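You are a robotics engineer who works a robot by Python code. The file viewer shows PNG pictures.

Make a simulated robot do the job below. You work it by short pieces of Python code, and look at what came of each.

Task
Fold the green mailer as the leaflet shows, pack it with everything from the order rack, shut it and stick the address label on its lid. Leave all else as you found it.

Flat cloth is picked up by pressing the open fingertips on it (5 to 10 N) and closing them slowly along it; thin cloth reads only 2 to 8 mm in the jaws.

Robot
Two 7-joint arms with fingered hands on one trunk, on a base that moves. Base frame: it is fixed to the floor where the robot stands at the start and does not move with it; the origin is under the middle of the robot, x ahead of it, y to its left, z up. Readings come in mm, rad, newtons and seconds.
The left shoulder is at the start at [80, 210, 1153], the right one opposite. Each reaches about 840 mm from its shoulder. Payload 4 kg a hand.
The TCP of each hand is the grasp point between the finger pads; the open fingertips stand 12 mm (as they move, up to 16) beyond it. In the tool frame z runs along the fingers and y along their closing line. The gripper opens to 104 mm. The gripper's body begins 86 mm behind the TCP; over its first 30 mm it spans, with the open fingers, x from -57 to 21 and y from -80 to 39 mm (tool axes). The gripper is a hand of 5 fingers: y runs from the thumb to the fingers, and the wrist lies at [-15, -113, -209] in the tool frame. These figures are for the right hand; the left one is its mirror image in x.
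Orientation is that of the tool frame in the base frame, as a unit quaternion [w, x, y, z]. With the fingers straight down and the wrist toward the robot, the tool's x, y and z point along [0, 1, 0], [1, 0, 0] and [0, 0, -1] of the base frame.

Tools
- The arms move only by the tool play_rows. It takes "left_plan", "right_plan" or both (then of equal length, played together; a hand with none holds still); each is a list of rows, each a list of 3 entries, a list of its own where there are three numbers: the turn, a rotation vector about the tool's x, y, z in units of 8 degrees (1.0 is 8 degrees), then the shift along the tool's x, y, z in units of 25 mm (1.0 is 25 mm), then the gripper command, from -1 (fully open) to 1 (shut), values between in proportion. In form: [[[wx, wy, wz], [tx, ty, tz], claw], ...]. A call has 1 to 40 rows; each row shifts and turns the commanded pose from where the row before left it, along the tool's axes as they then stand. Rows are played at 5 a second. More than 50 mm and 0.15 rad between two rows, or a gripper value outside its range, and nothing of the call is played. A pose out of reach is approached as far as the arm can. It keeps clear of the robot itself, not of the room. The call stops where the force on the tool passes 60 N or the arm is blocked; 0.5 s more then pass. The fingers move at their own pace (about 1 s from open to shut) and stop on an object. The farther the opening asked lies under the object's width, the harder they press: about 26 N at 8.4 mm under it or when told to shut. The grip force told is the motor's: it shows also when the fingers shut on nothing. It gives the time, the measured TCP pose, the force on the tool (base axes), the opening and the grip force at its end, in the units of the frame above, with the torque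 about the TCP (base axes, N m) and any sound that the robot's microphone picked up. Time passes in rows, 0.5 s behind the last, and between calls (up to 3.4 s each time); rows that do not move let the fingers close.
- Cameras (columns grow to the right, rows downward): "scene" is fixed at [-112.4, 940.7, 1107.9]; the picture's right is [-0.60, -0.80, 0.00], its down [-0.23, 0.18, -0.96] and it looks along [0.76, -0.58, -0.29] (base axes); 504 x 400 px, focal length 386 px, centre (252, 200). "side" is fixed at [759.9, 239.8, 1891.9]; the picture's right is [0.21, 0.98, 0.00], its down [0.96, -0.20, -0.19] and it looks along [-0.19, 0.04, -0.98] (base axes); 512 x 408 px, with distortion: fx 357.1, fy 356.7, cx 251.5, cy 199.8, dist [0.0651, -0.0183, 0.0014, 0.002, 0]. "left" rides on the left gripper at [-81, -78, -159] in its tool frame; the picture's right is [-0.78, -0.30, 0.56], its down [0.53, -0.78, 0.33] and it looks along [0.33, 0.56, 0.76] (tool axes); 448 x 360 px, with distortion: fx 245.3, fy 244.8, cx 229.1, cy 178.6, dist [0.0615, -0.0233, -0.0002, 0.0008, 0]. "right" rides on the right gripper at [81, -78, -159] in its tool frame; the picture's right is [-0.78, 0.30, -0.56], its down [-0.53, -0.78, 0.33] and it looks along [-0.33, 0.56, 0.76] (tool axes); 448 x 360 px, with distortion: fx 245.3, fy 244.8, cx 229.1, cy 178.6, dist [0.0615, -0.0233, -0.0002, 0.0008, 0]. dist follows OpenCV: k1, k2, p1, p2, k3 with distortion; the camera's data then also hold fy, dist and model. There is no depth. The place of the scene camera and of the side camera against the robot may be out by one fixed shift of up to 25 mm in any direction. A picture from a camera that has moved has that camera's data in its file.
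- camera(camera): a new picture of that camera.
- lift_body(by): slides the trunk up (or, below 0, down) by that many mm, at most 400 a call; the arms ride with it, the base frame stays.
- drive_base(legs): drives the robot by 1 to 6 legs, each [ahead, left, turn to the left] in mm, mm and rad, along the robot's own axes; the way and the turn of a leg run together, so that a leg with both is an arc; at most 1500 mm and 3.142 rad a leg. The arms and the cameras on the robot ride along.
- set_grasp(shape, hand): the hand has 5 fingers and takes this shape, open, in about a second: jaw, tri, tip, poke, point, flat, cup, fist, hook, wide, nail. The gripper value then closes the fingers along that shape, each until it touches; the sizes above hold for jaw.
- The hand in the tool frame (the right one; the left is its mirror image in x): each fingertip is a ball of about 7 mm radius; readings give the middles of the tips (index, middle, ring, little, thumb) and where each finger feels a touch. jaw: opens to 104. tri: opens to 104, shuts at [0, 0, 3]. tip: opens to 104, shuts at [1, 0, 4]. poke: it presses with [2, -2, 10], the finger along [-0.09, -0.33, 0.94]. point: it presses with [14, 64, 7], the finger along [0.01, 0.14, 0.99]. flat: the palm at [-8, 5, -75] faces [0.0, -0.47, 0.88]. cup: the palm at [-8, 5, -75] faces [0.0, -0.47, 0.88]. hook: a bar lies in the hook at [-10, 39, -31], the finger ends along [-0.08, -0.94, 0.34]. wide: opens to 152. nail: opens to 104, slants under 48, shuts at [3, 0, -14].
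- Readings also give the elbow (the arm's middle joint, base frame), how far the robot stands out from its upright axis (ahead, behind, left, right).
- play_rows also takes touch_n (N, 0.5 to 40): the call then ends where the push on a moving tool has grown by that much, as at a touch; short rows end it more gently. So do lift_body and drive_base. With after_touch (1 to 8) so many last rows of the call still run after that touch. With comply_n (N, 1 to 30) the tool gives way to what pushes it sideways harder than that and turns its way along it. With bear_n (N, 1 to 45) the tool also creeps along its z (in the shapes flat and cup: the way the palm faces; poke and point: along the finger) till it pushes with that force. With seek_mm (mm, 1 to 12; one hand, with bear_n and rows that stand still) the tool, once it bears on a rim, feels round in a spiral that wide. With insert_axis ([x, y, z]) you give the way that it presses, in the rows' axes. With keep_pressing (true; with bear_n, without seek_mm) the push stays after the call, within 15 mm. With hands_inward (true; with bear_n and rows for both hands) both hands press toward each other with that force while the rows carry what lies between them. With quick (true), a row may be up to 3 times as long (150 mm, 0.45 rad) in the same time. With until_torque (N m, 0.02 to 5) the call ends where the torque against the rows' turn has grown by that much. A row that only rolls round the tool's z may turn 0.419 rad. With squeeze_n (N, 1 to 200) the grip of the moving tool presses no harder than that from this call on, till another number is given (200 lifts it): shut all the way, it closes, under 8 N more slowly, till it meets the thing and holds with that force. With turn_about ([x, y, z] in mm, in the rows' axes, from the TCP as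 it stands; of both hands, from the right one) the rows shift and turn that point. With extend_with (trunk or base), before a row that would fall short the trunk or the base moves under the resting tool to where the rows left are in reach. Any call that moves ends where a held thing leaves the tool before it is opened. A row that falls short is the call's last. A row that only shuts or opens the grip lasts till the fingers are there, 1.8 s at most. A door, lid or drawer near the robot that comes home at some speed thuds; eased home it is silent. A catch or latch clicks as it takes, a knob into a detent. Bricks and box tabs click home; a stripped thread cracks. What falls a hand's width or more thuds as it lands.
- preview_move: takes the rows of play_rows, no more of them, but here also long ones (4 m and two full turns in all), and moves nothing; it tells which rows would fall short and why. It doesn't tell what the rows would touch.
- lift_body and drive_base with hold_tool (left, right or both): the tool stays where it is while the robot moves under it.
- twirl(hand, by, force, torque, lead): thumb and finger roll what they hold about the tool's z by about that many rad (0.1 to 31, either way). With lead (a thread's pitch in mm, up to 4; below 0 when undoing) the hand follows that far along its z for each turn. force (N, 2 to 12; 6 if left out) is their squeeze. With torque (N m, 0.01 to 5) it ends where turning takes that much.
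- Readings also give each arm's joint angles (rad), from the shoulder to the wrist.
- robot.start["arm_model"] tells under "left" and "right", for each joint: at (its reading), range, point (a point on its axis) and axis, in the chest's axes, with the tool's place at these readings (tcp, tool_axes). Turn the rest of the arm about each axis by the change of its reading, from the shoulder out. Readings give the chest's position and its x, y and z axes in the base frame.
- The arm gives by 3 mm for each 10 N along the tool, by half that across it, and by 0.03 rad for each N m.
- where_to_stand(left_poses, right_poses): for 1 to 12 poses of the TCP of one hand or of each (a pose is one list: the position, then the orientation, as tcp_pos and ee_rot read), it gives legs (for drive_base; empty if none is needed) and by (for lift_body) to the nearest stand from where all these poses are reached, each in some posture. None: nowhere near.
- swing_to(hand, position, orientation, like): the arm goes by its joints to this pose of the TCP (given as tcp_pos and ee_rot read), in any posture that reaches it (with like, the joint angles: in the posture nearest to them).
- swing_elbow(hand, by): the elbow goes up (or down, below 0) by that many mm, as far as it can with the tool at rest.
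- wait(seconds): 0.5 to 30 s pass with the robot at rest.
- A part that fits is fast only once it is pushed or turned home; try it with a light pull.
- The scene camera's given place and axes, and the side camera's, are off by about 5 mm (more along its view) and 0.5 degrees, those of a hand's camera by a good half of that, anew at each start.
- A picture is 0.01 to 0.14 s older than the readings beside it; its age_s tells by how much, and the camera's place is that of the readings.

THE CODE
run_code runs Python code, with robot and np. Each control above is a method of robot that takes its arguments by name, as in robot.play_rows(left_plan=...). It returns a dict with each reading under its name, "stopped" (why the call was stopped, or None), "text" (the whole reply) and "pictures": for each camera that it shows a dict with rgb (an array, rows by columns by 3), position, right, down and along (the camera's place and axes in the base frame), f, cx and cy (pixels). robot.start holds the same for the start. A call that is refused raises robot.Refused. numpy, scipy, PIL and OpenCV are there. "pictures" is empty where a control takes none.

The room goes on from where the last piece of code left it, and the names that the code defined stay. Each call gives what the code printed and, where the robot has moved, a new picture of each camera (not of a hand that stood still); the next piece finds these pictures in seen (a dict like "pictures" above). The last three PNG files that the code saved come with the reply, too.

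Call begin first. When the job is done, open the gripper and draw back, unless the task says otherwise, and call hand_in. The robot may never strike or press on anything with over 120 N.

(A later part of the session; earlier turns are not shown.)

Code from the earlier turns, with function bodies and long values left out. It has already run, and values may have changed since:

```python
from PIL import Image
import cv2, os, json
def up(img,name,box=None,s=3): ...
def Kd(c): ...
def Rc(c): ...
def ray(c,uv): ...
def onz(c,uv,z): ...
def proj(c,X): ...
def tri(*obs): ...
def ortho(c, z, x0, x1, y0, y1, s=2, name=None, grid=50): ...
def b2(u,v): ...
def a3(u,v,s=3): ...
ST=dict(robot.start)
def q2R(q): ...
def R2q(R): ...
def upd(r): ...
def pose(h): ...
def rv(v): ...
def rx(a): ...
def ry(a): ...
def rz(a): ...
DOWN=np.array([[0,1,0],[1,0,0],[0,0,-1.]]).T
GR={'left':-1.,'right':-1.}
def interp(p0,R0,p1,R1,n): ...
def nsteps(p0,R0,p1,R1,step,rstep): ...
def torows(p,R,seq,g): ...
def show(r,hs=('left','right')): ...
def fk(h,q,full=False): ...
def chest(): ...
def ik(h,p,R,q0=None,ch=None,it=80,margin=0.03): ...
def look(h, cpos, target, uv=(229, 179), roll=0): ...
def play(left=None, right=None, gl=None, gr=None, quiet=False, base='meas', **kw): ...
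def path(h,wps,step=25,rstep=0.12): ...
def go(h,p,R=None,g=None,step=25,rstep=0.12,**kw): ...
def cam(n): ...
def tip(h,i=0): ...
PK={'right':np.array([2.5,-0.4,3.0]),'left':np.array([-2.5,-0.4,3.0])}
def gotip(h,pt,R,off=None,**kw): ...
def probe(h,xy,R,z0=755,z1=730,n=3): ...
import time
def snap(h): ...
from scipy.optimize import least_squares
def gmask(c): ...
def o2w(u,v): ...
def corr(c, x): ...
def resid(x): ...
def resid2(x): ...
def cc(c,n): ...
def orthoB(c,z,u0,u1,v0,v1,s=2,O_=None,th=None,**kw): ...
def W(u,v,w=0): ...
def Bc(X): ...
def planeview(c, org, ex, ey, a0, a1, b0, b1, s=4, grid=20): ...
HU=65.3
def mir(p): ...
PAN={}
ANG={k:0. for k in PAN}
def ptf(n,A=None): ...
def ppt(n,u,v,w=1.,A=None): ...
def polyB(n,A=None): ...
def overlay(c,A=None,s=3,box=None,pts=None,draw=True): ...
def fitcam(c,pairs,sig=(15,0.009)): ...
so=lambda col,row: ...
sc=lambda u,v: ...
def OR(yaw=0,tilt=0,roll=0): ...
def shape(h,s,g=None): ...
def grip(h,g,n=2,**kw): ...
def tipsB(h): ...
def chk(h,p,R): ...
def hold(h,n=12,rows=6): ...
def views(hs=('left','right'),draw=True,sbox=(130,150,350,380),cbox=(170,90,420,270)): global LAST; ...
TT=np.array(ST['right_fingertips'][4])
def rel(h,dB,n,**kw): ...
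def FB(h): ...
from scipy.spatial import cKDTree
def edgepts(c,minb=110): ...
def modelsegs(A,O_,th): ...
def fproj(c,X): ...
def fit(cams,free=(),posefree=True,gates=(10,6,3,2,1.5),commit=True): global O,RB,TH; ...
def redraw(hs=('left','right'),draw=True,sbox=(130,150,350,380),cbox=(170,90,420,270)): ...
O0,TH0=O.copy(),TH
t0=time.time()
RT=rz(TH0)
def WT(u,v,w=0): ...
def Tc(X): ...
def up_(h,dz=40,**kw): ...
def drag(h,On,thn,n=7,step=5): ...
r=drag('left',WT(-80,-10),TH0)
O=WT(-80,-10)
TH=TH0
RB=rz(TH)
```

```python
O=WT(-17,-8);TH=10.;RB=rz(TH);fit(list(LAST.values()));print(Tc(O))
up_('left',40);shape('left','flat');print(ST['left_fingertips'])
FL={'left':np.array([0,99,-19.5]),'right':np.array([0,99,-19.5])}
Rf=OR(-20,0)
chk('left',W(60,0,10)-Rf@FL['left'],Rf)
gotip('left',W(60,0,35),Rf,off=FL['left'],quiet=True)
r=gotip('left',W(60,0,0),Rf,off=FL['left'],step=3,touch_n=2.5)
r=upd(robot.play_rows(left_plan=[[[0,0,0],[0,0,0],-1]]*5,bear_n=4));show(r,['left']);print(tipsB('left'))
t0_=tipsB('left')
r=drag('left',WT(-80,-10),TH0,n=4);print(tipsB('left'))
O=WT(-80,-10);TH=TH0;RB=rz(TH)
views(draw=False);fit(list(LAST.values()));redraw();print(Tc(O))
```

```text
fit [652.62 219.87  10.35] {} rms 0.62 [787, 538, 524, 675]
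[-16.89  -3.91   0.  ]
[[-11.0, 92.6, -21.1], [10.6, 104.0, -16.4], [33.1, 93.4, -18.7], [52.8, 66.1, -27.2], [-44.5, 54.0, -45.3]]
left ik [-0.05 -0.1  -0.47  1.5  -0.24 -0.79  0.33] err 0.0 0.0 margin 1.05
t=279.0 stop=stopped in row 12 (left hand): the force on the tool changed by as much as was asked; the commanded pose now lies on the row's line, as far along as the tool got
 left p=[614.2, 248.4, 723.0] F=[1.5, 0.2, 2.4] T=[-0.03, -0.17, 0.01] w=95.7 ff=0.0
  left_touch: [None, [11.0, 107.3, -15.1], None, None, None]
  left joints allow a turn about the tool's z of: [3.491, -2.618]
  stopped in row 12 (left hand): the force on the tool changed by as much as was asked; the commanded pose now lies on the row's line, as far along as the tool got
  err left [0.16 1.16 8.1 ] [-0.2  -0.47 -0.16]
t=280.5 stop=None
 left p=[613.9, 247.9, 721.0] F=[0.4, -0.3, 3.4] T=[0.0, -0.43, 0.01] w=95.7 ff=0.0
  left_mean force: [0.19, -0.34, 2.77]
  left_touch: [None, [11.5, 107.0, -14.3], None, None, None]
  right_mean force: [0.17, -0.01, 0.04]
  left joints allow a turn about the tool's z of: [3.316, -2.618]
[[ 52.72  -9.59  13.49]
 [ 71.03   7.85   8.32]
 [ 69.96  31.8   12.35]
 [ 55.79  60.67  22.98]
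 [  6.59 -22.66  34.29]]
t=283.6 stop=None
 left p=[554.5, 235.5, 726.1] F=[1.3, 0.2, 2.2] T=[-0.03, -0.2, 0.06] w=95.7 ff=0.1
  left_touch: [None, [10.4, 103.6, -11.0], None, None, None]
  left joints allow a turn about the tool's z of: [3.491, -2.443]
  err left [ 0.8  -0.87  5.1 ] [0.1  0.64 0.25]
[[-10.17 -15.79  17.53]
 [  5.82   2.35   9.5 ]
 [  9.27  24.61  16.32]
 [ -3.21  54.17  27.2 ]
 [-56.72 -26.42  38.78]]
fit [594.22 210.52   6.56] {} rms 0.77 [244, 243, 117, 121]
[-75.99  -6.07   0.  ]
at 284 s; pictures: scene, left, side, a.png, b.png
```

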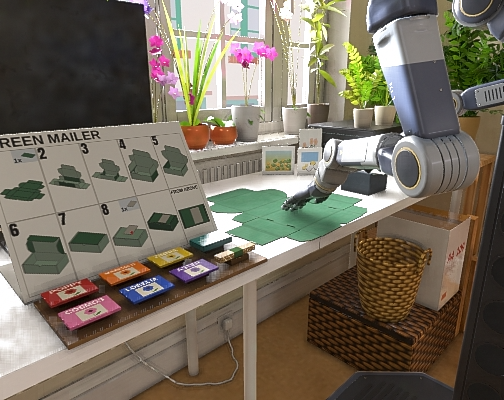

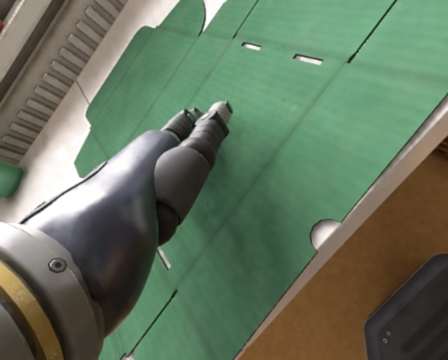

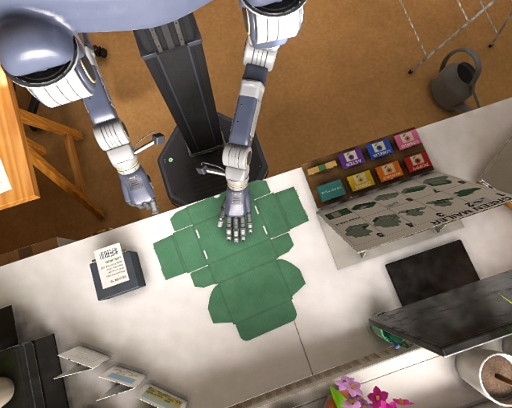

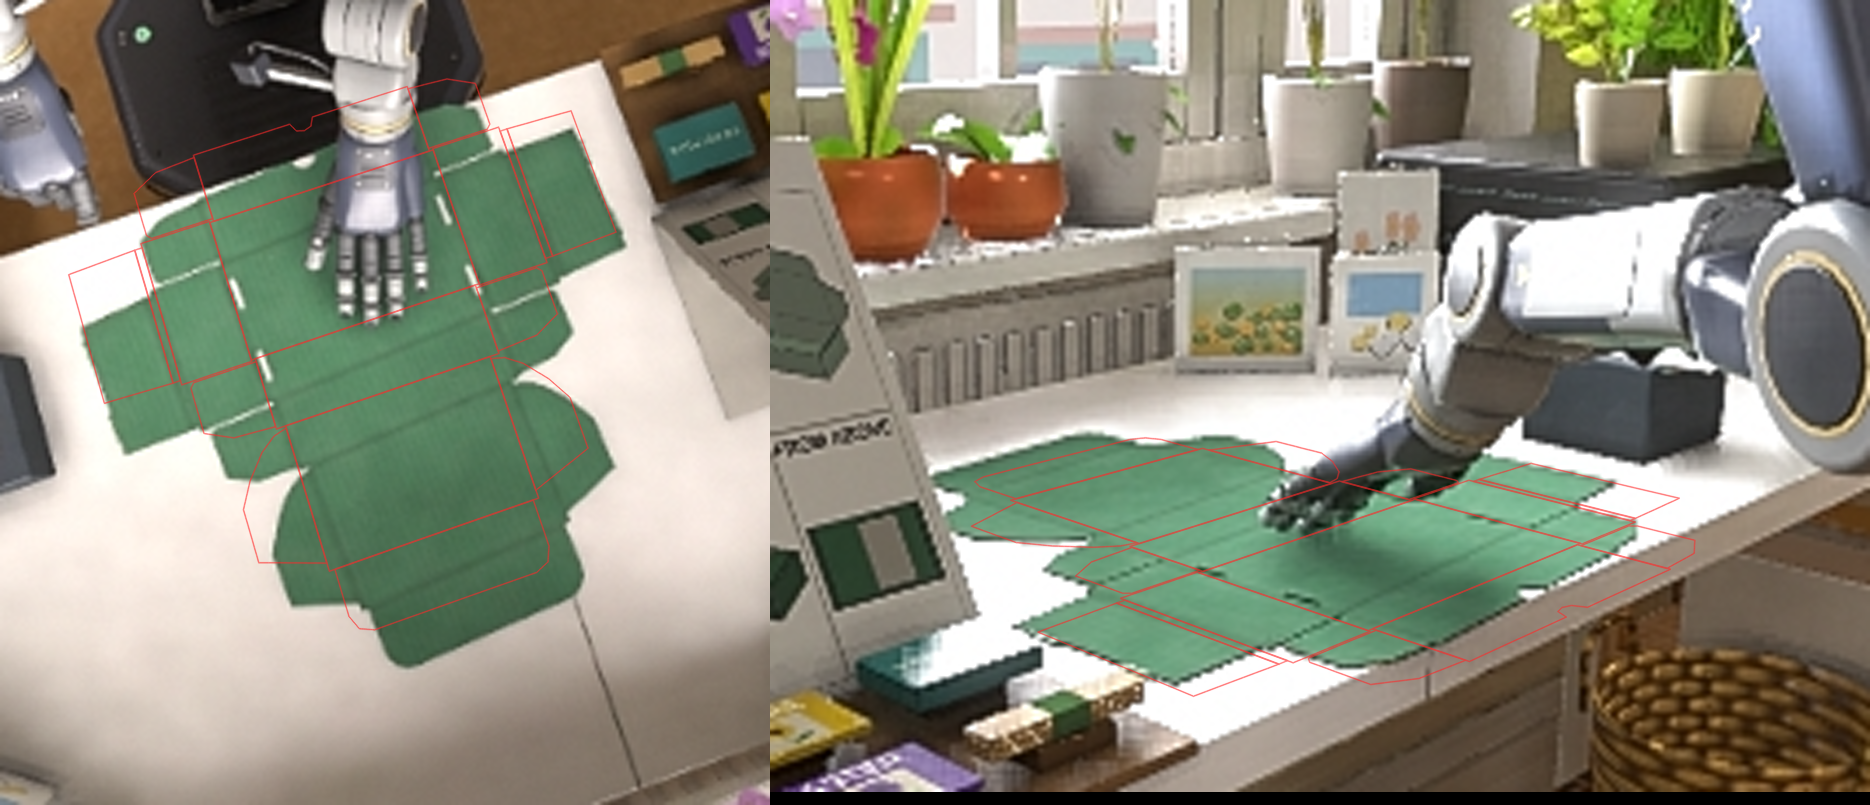

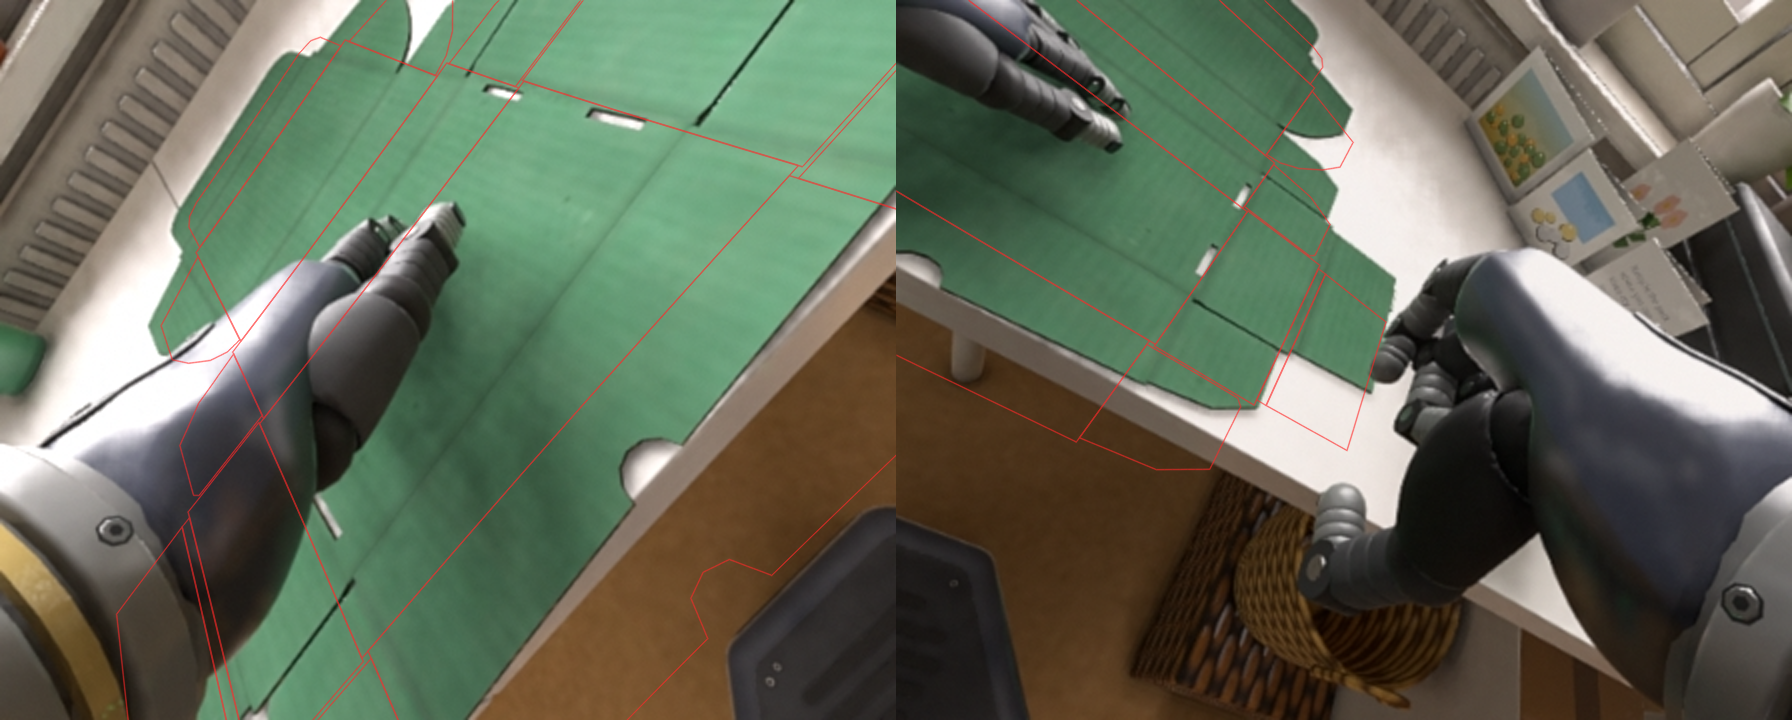

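```python
def coarse(c,du=60,dv=30,dth=8):
    global O,TH,RB
    e=edgepts(c);img=np.full(c['rgb'].shape[:2],255,np.uint8);img[np.round(e[:,1]).astype(int).clip(0,img.shape[0]-1),np.round(e[:,0]).astype(int).clip(0,img.shape[1]-1)]=0
    D=np.minimum(cv2.distanceTransform(img,cv2.DIST_L2,3),3);pts=modelsegs(ANG,np.zeros(3),0).mean(1);best=(1e9,)
    for th in np.arange(TH-dth,TH+dth+.1,1.):
        q=pts@rz(th).T
        for a in np.arange(-du,du+1,4):
            for b in np.arange(-dv,dv+1,4):
                o=O+RB@[a,b,0];uv=np.round(fproj(c,q+o)).astype(int);s=D[uv[:,1].clip(0,D.shape[0]-1),uv[:,0].clip(0,D.shape[1]-1)].mean()
                if s<best[0]:best=(s,o,th)
    O,TH=best[1],best[2];RB=rz(TH)
coarse(LAST['side']);fit(list(LAST.values()));print(Tc(O))
up_('left',50)
shape('right','poke',1);shape('left','poke',1)
Rp=OR(0,10)
for h,s in(('left',1),('right',-1)):
    chk(h,W(80,s*205,8)-Rp@PK[h],Rp);print(Tc(W(80,s*205,8)))
```

```text
fit [626.69 212.66  10.5 ] {} rms 0.63 [783, 566, 994, 748]
[-43.49  -7.89   0.  ]
left ik [ 0.04 -0.12 -0.04  1.52 -0.08 -0.58  0.11] err 0.0 0.0 margin 1.03
[ 23.84 201.61   8.  ]
right ik [-0.15 -0.03  0.24  1.44  0.19 -0.61 -0.26] err 0.0 0.0 margin 1.13
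[  48.88 -207.63    8.  ]
at 288 s; pictures: scene, right, left, side
```

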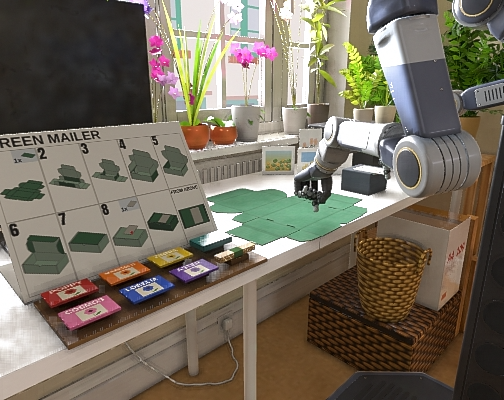

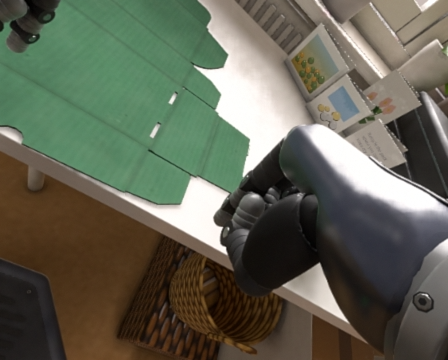

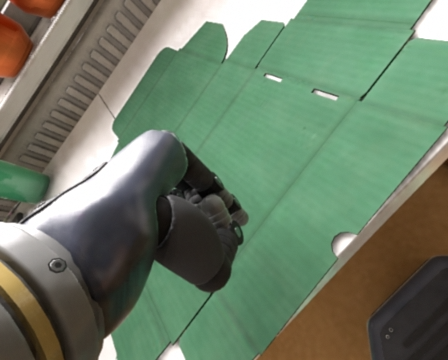

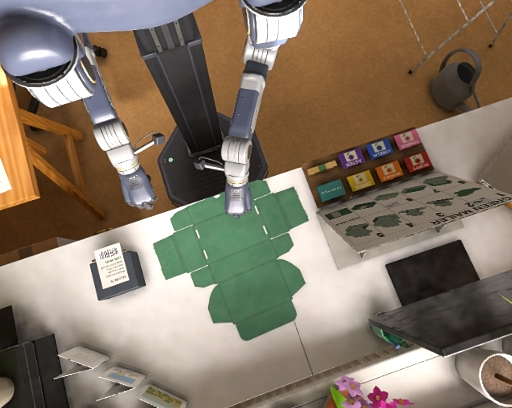

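```python
Rp=RT@DOWN@rx(-10)
def both(tl,tr,Rl,Rr,offl=None,offr=None,step=25,rstep=0.12,**kw):
    offl=PK['left'] if offl is None else offl; offr=PK['right'] if offr is None else offr
    a=(np.array(tl)-Rl@offl,Rl);b=(np.array(tr)-Rr@offr,Rr)
    n=max(nsteps(*pose('left'),*a,step,rstep),nsteps(*pose('right'),*b,step,rstep))
    return play(left=interp(*pose('left'),*a,n),right=interp(*pose('right'),*b,n),**kw)
both(W(78,184,50),W(78,-184,50),Rp,Rp,quiet=True)
for h,s in(('left',1),('right',-1)):
    gotip(h,W(78,s*184,18),Rp,quiet=True);gotip(h,W(78,s*184,0),Rp,step=2,touch_n=2,quiet=True);print(tipsB(h)[0],ST[h+'_force'])
ut=-88
r=both(WT(ut+62.5+5,-8+184,7),WT(ut+62.5+5,-8-184,7),Rp,Rp,step=4,bear_n=2)
print(Tc(tip('left')),Tc(tip('right')))
O=WT(ut,-8);TH=TH0;RB=rz(TH)
views(draw=False);coarse(LAST['side'],40,12,5);fit(list(LAST.values()));redraw();print(Tc(O))
```

```text
[ 79.83 183.1    9.79] [0.1, 0.5, -0.4]
[  79.19 -185.49    9.26] [1.0, 0.2, -0.5]
t=301.3 stop=None
 left p=[626.8, 401.1, 744.1] F=[-0.3, 1.0, -0.1] T=[0.01, -0.01, 0.0] w=0.0 ff=0.1
 right p=[671.9, 28.9, 744.2] F=[-0.7, 0.5, 1.1] T=[0.0, 0.0, -0.03] w=0.0 ff=0.1
  right_touch: [[5.4, 5.1, 11.9], None, None, None, None]
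  left joints allow a turn about the tool's z of: [3.142, -2.618]
  right joints allow a turn about the tool's z of: [2.793, -2.967]
  err left [ 0.13  0.64 -0.32] [0.01 0.24 0.17]
  err right [-0.23 -1.34 -0.22] [-0.38 -0.02  0.13]
[-25.88 176.01   9.06] [ -19.88 -193.41    7.34]
fit [583.88 209.29   8.17] {} rms 0.66 [520, 405, 510, 435]
[-86.4   -6.03   0.  ]
at 301 s; pictures: scene, right, left, side, a.png, b.png
```

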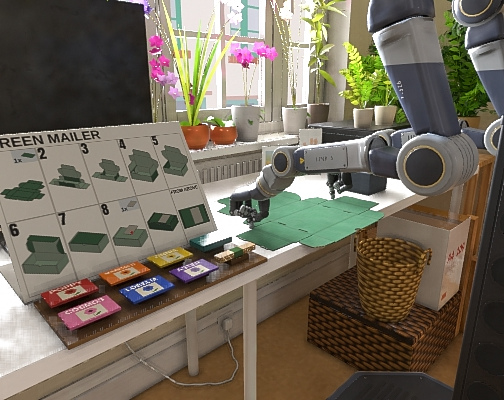

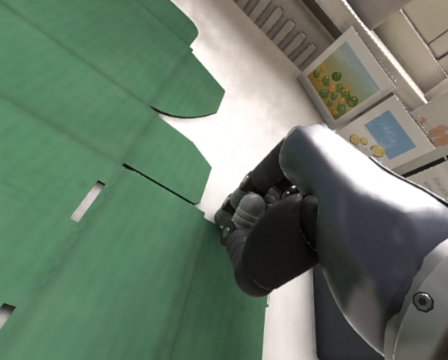

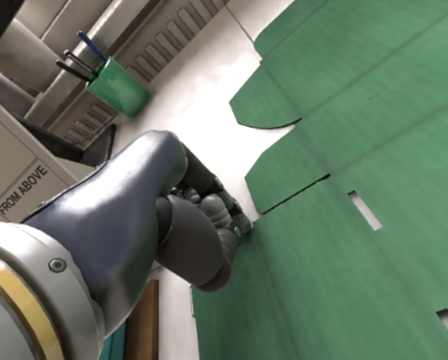

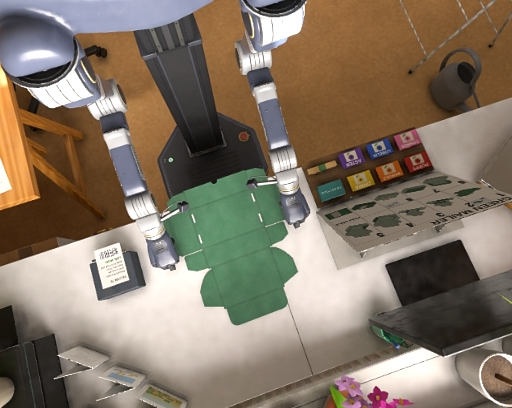

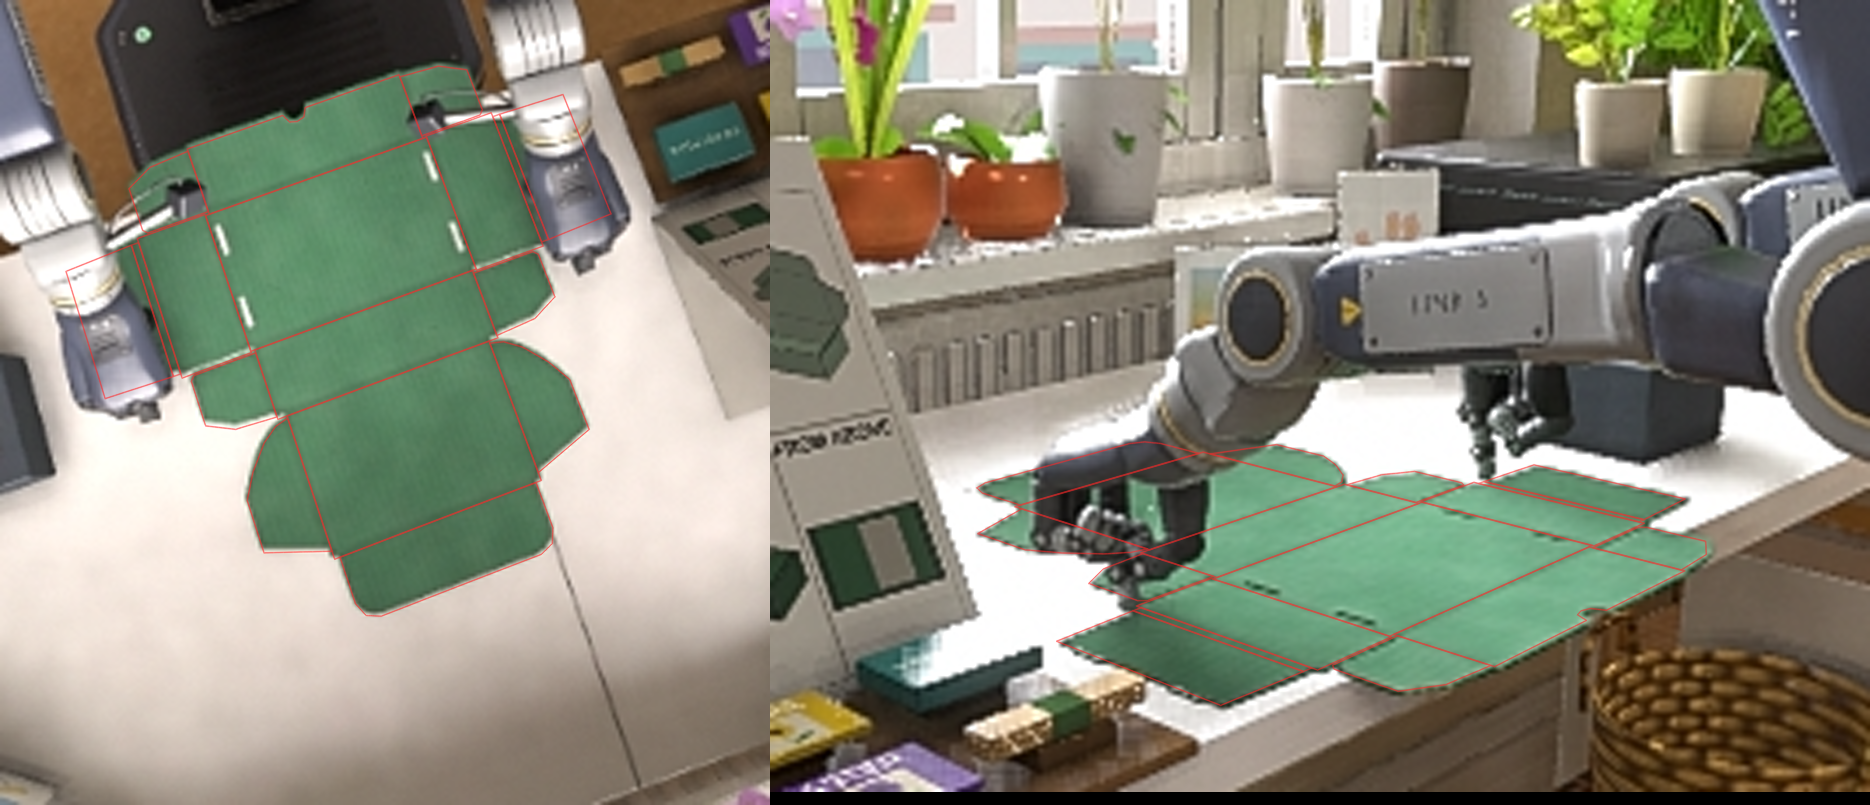

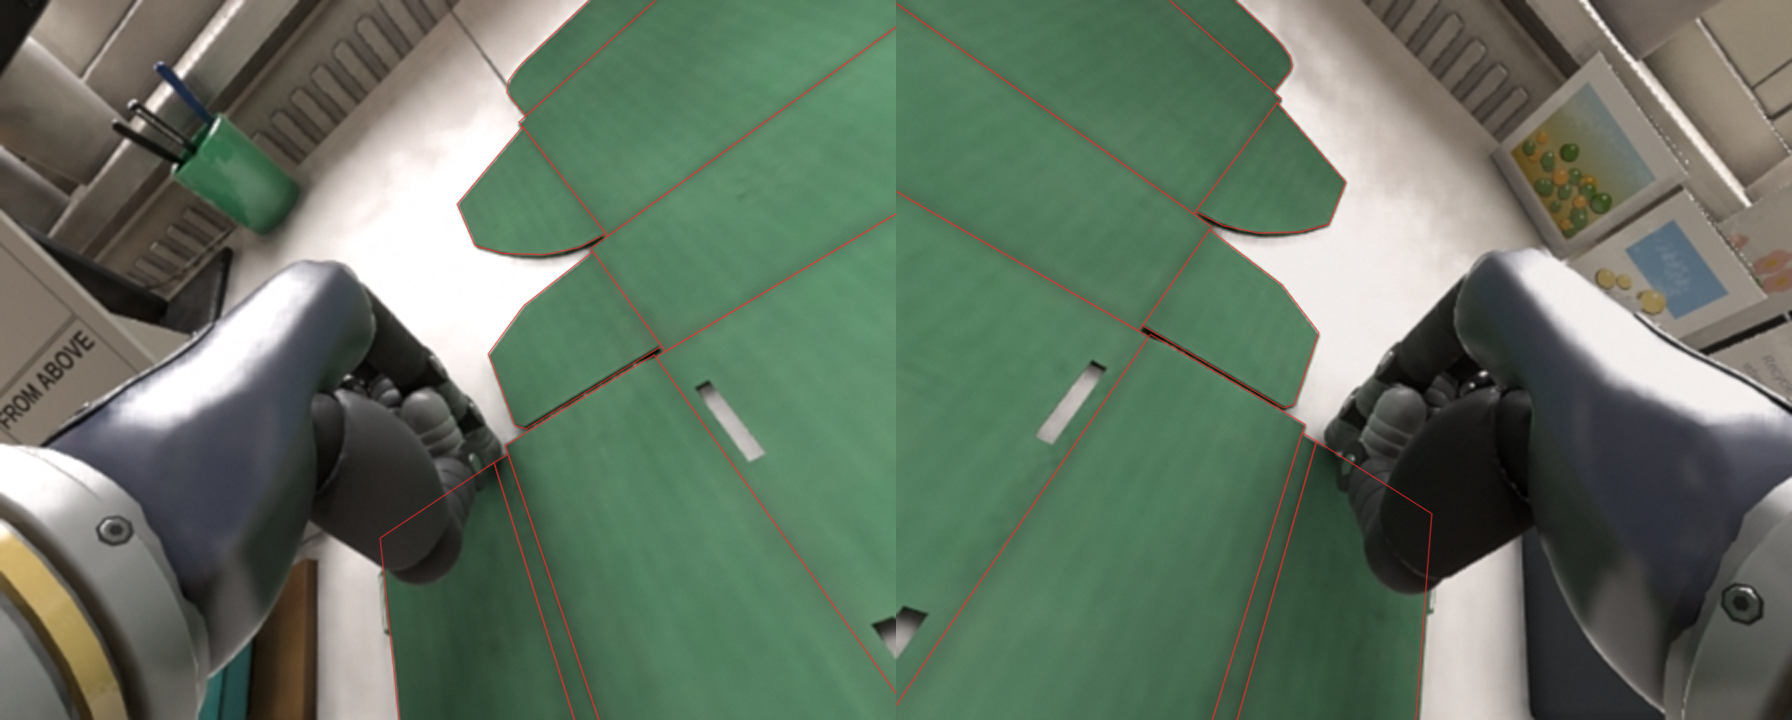

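```python
both(tip('left')+[3,0,60],tip('right')+[3,0,60],Rp,Rp,quiet=True)
shape('left','tri',0.0);shape('right','nail',0.15)
RL=OR(-80,0);chk('left',W(20,50,12),RL)
go('left',W(20,50,45),RL,quiet=True)
go('left',W(20,50,5),RL,step=3,touch_n=3,quiet=True)
hold('left',15)
def arcF(th,rho,v,off=8.5):
    t=np.radians(th);return W(-HU-rho*np.cos(t)-off*np.sin(t),v,1+rho*np.sin(t)-off*np.cos(t))
R25=OR(0,25);chk('right',W(-150,-55,-10)-R25@TT,R25)
gotip('right',W(-160,-55,60),R25,off=TT,quiet=True)
gotip('right',W(-150,-55,-10),R25,off=TT,step=10,touch_n=3)
gotip('right',arcF(-2,55,-55),R25,off=TT,step=5,touch_n=3);print(tipsB('right'))
views()
```

```text
left ik [-0.32  0.05  0.15  1.45  0.62 -1.29 -1.31] err 0.1 0.0 margin 0.71
t=314.7 stop=None
 left p=[596.1, 259.9, 748.9] F=[-2.5, 1.2, 13.3] T=[-0.04, 0.01, 0.05] w=52.9 ff=0.0
  left_mean force: [-1.57, 0.66, 14.02]
  left_still pressing with: 15
  left_touch: [[-12.3, 35.1, 12.3], [11.0, 32.2, 12.4], None, None, [-4.7, -39.4, 12.5]]
  right_mean force: [0.02, 0.05, -0.04]
  left joints allow a turn about the tool's z of: [2.443, -3.84]
[[17.36 13.79 10.32]
 [34.78 17.51 10.3 ]
 [42.31 59.72 69.52]
 [53.73 62.76 76.27]
 [12.2  82.96 11.64]]
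right ik [ 0.66 -0.97 -0.3   1.49 -0.69  0.49  0.15] err 0.0 0.0 margin 0.19
t=322.2 stop=None
 right p=[477.6, 134.0, 723.4] F=[-0.1, 0.0, -0.2] T=[0.0, 0.01, 0.0] w=43.6 ff=0.0
  left_still pressing with: 15
  left_touch: [None, [11.8, 31.8, 11.9], None, None, [-2.4, -38.2, 11.6]]
  right joints allow a turn about the tool's z of: [1.571, -2.967]
  err right [ 1.06 -3.01  0.05] [-0.03 -0.14 -0.12]
t=323.9 stop=None
 right p=[505.6, 142.1, 723.5] F=[-1.7, -0.1, -0.2] T=[0.0, -0.01, -0.01] w=43.6 ff=0.1
  left_still pressing with: 15
  left_touch: [[-12.5, 35.5, 12.0], [11.2, 31.7, 11.8], None, None, [-3.2, -39.3, 11.7]]
  right_touch: [None, None, None, None, [-3.3, -41.2, -31.3]]
  right joints allow a turn about the tool's z of: [1.745, -2.793]
  err right [-0.66  0.83 -0.44] [ 0.27  0.38 -0.13]
[[ -65.95  -54.37   13.42]
 [-110.38  -64.47   30.27]
 [-116.76  -80.88   35.85]
 [-119.89  -92.1    40.86]
 [-120.48  -54.62  -10.19]]
at 324 s; pictures: scene, right, left, side, a.png, b.png
```

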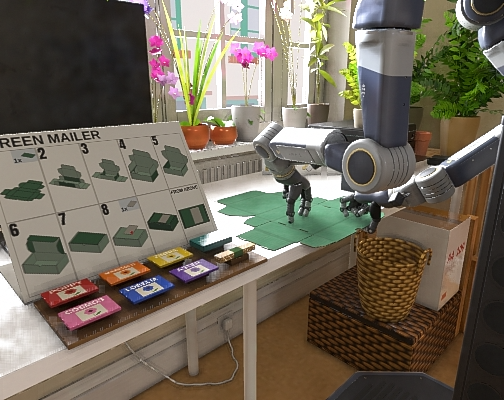

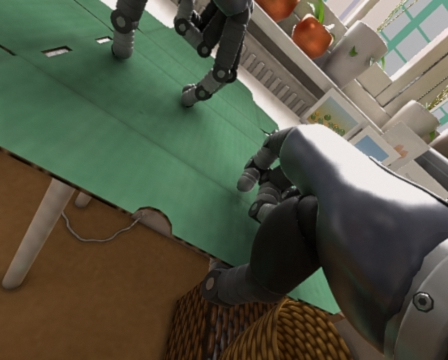

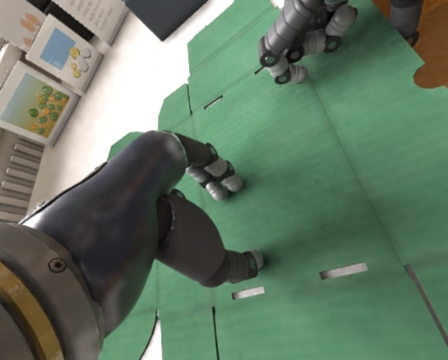

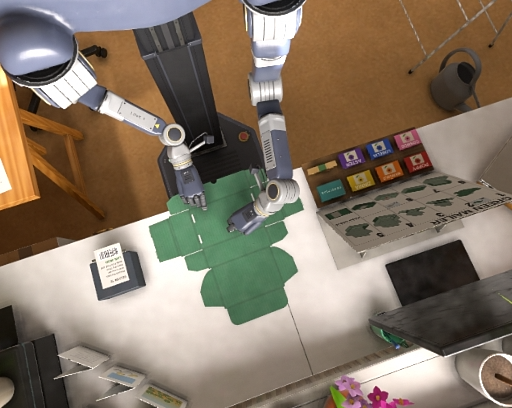

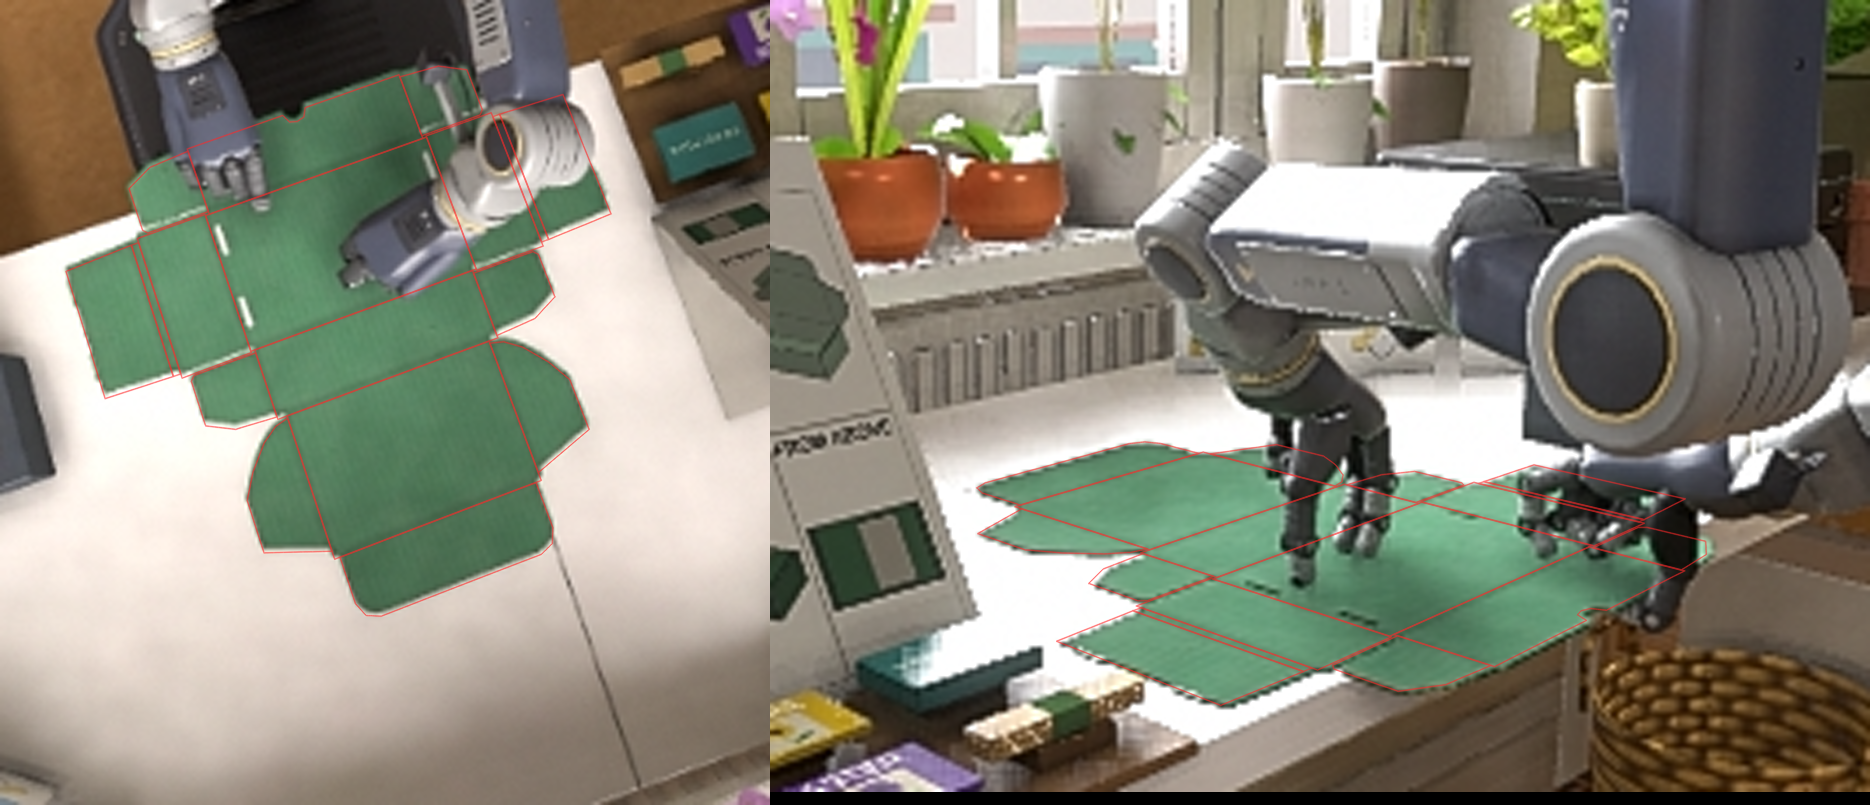

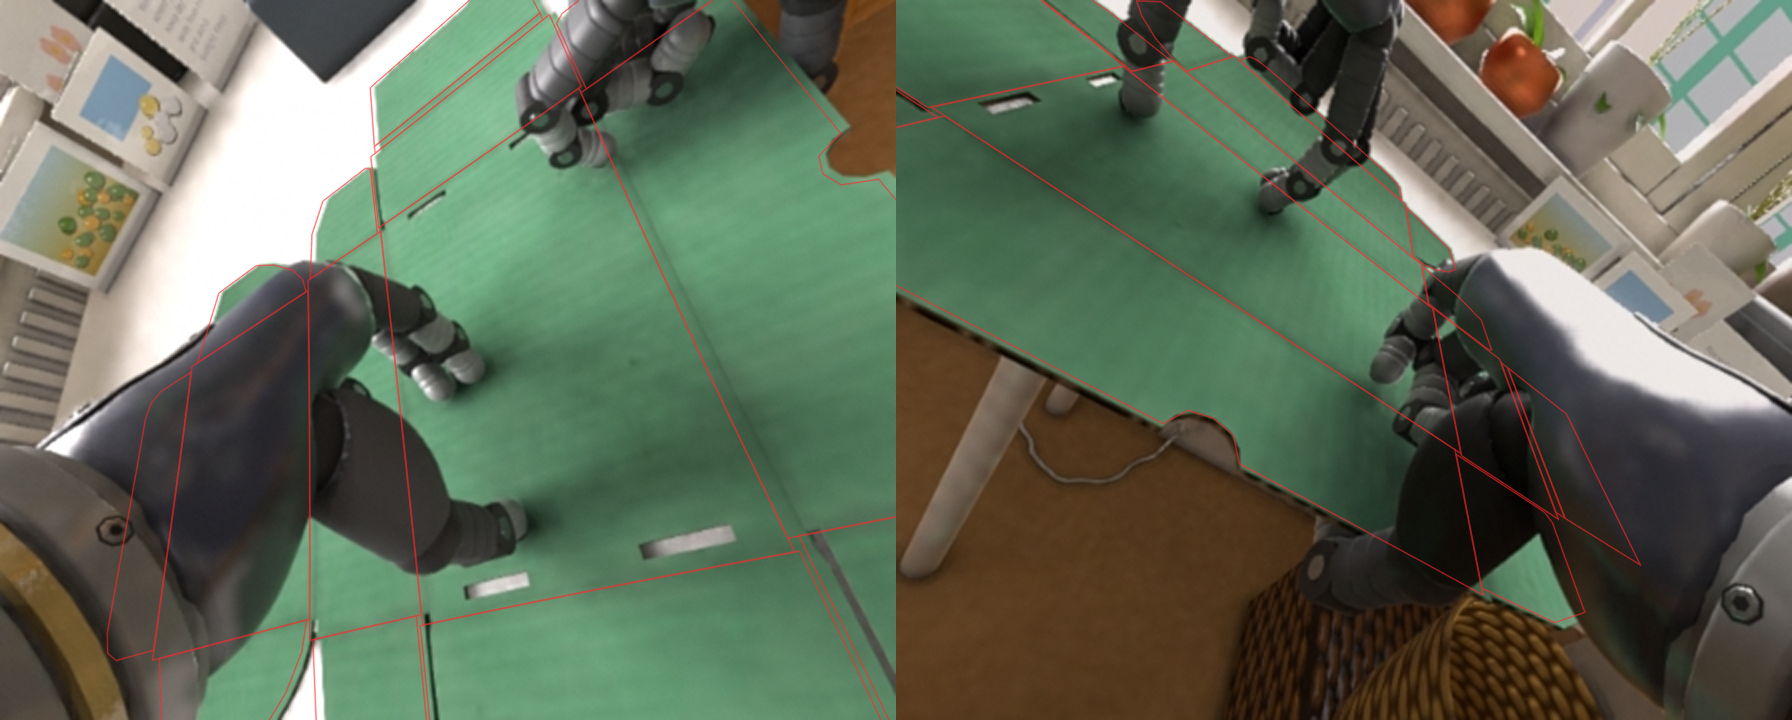

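```python
fit(list(LAST.values()))
def fmean(h,n=3):
    r=upd(robot.play_rows(**{h+'_plan':[[[0,0,0],[0,0,0],GR[h]]]*n}));return np.array(r[h+'_mean force'])@RB
def arcseq(f,a0,a1,da=3):
    n=max(1,int(np.ceil(abs(a1-a0)/da)));return [f(a0+(a1-a0)*i/n) for i in range(1,n+1)]
def fF(th):
    R=OR(0,np.interp(th,[0,60],[25,5]));return (arcF(th,np.interp(th,[0,50],[58,50]),-55)-R@TT,R)
a=-2
for b in(8,20,40,65,90):
    r=play(right=arcseq(fF,a,b),quiet=True);a=b
    print(b,r['stopped'],tipsB('right')[4],fmean('right'),r.get('right_touch'),FB('left'))
ANG['front']=90
views()
```

```text
fit [580.03 209.29   8.2 ] {} rms 0.66 [670, 498, 437, 165]
8 None [-121.37  -55.77   -0.97] [-0.41 -0.4  -2.03] [None, None, None, None, [1.5, -28.4, -20.8]] [ 0.5   0.64 16.2 ]
20 None [-120.95  -55.89   11.75] [-1.71 -0.62 -4.39] [None, None, None, None, [0.9, -28.5, -19.2]] [ 1.22  0.73 14.5 ]
40 None [-110.9   -56.35   26.15] [-4.11 -3.07 -3.89] [None, None, None, None, [1.3, -28.4, -19.3]] [ 1.02  0.76 15.3 ]
65 None [-94.88 -56.11  43.1 ] [-3.46 -3.07 -3.88] [None, None, None, None, [0.4, -24.9, -17.9]] [ 3.05  0.17 14.1 ]
90 None [-72.01 -52.72  51.1 ] [-2.83 -1.09 -1.91] [None, None, None, None, [1.9, -22.9, -15.7]] [ 3.12 -1.46 13.8 ]
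at 337 s; pictures: scene, right, side, a.png, b.png
```

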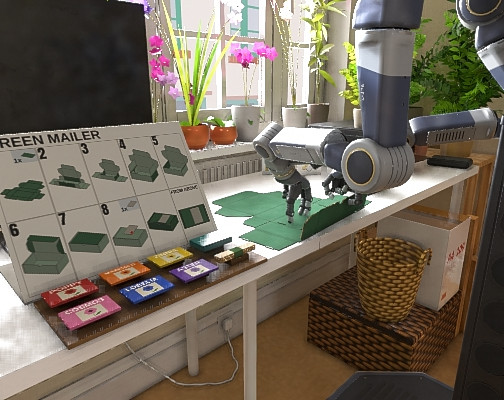

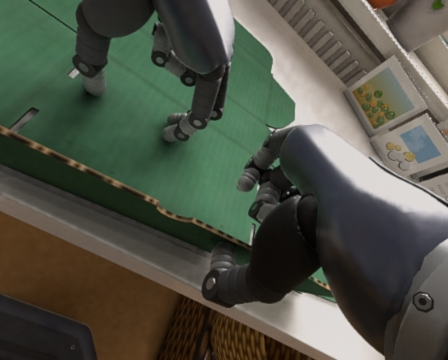

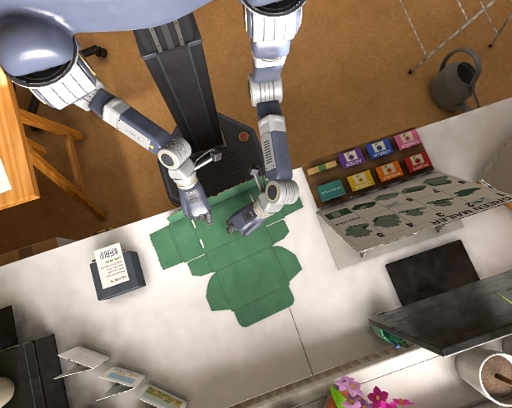

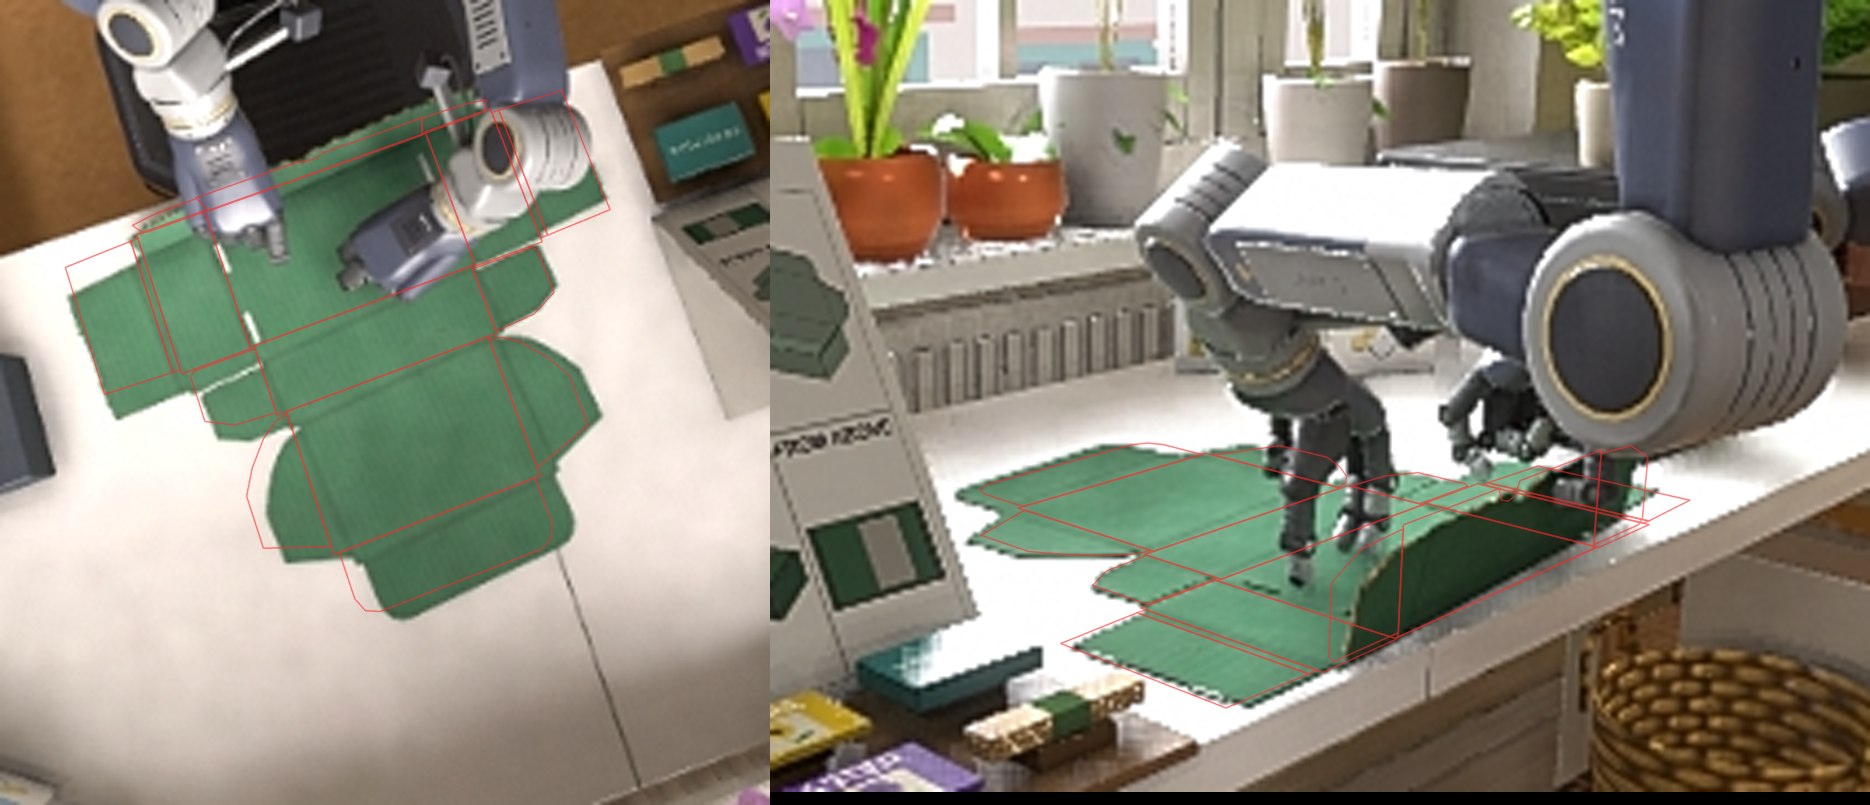

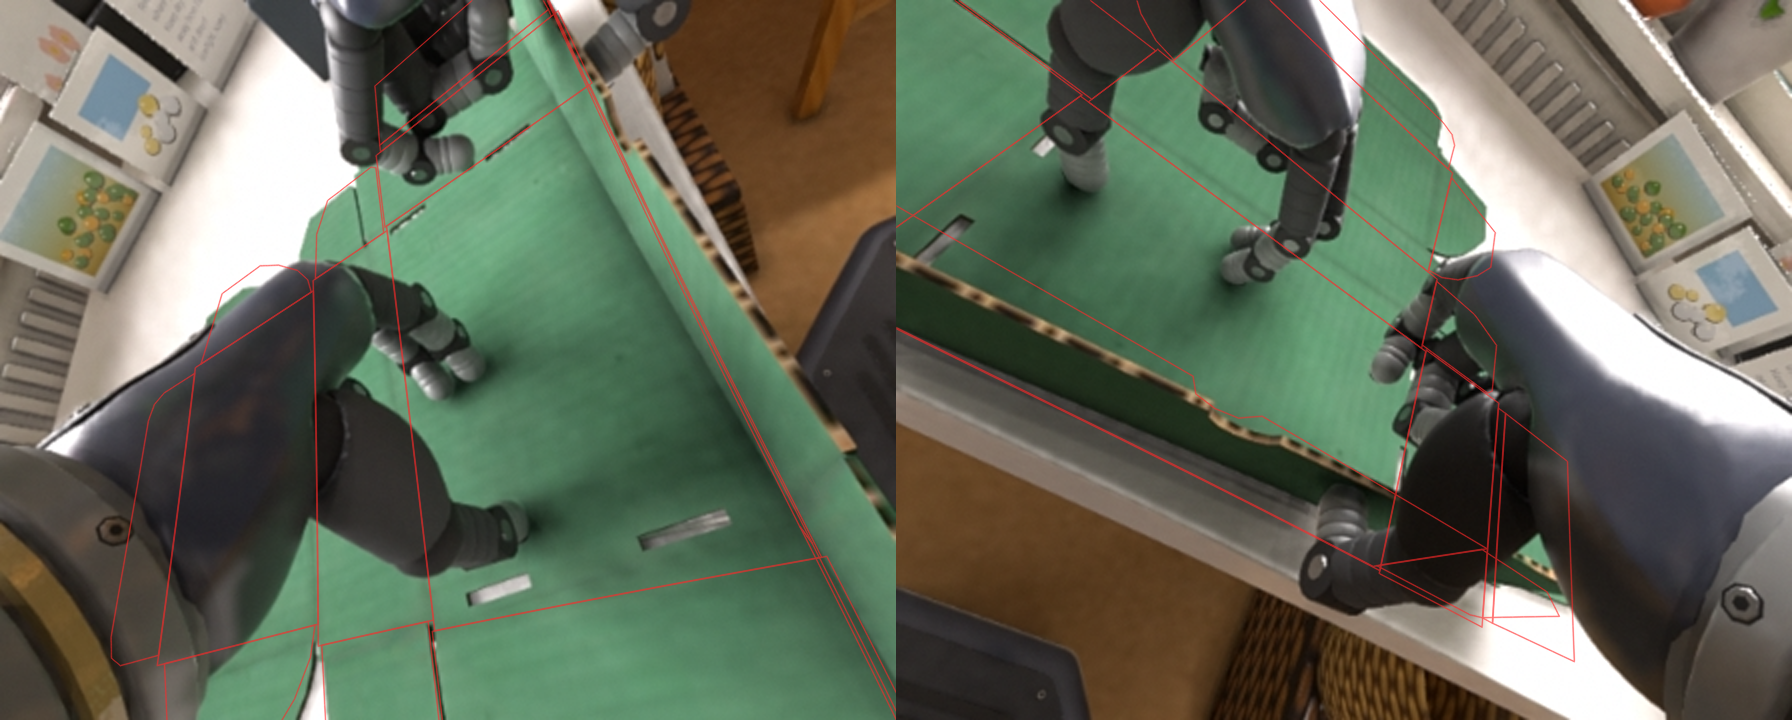

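```python
ANG['front']=75;coarse(LAST['side'],16,16,8);fit(list(LAST.values()),('front',))
a_loaded=ANG['front']
for i in range(5):
    r=rel('right',[-6,0,-1.5],2);print(tipsB('right')[4],fmean('right'),r.get('right_touch'))
    if not ST.get('right_touch') or r.get('right_touch') is None: break
views();ANG['front']=55;fit(list(LAST.values()),('front',),gates=(25,15,10,6,3,2));redraw()
```

```text
fit [588.67 206.76  12.49] {'front': 79.9} rms 0.72 [697, 632, 485, 494]
[-91.21 -43.51  50.  ] [-1.87 -0.86 -1.3 ] [None, None, None, None, [1.0, -24.0, -16.3]]
[-97.09 -42.1   49.14] [-1.84  0.1  -1.4 ] [None, None, None, None, [2.2, -23.9, -17.2]]
[-102.46  -41.11   47.47] [-1.22  0.09 -1.04] [None, None, None, None, [2.6, -23.3, -18.6]]
[-107.39  -42.     46.3 ] [-0.27 -0.06 -0.4 ] [None, None, None, None, [1.0, -23.2, -17.9]]
[-113.25  -42.55   43.8 ] [ 0.05  0.14 -0.18] None
fit [589.71 204.84  12.87] {'front': 50.3} rms 0.83 [739, 664, 319, 354]
at 347 s; pictures: scene, right, side, a.png, b.png
```

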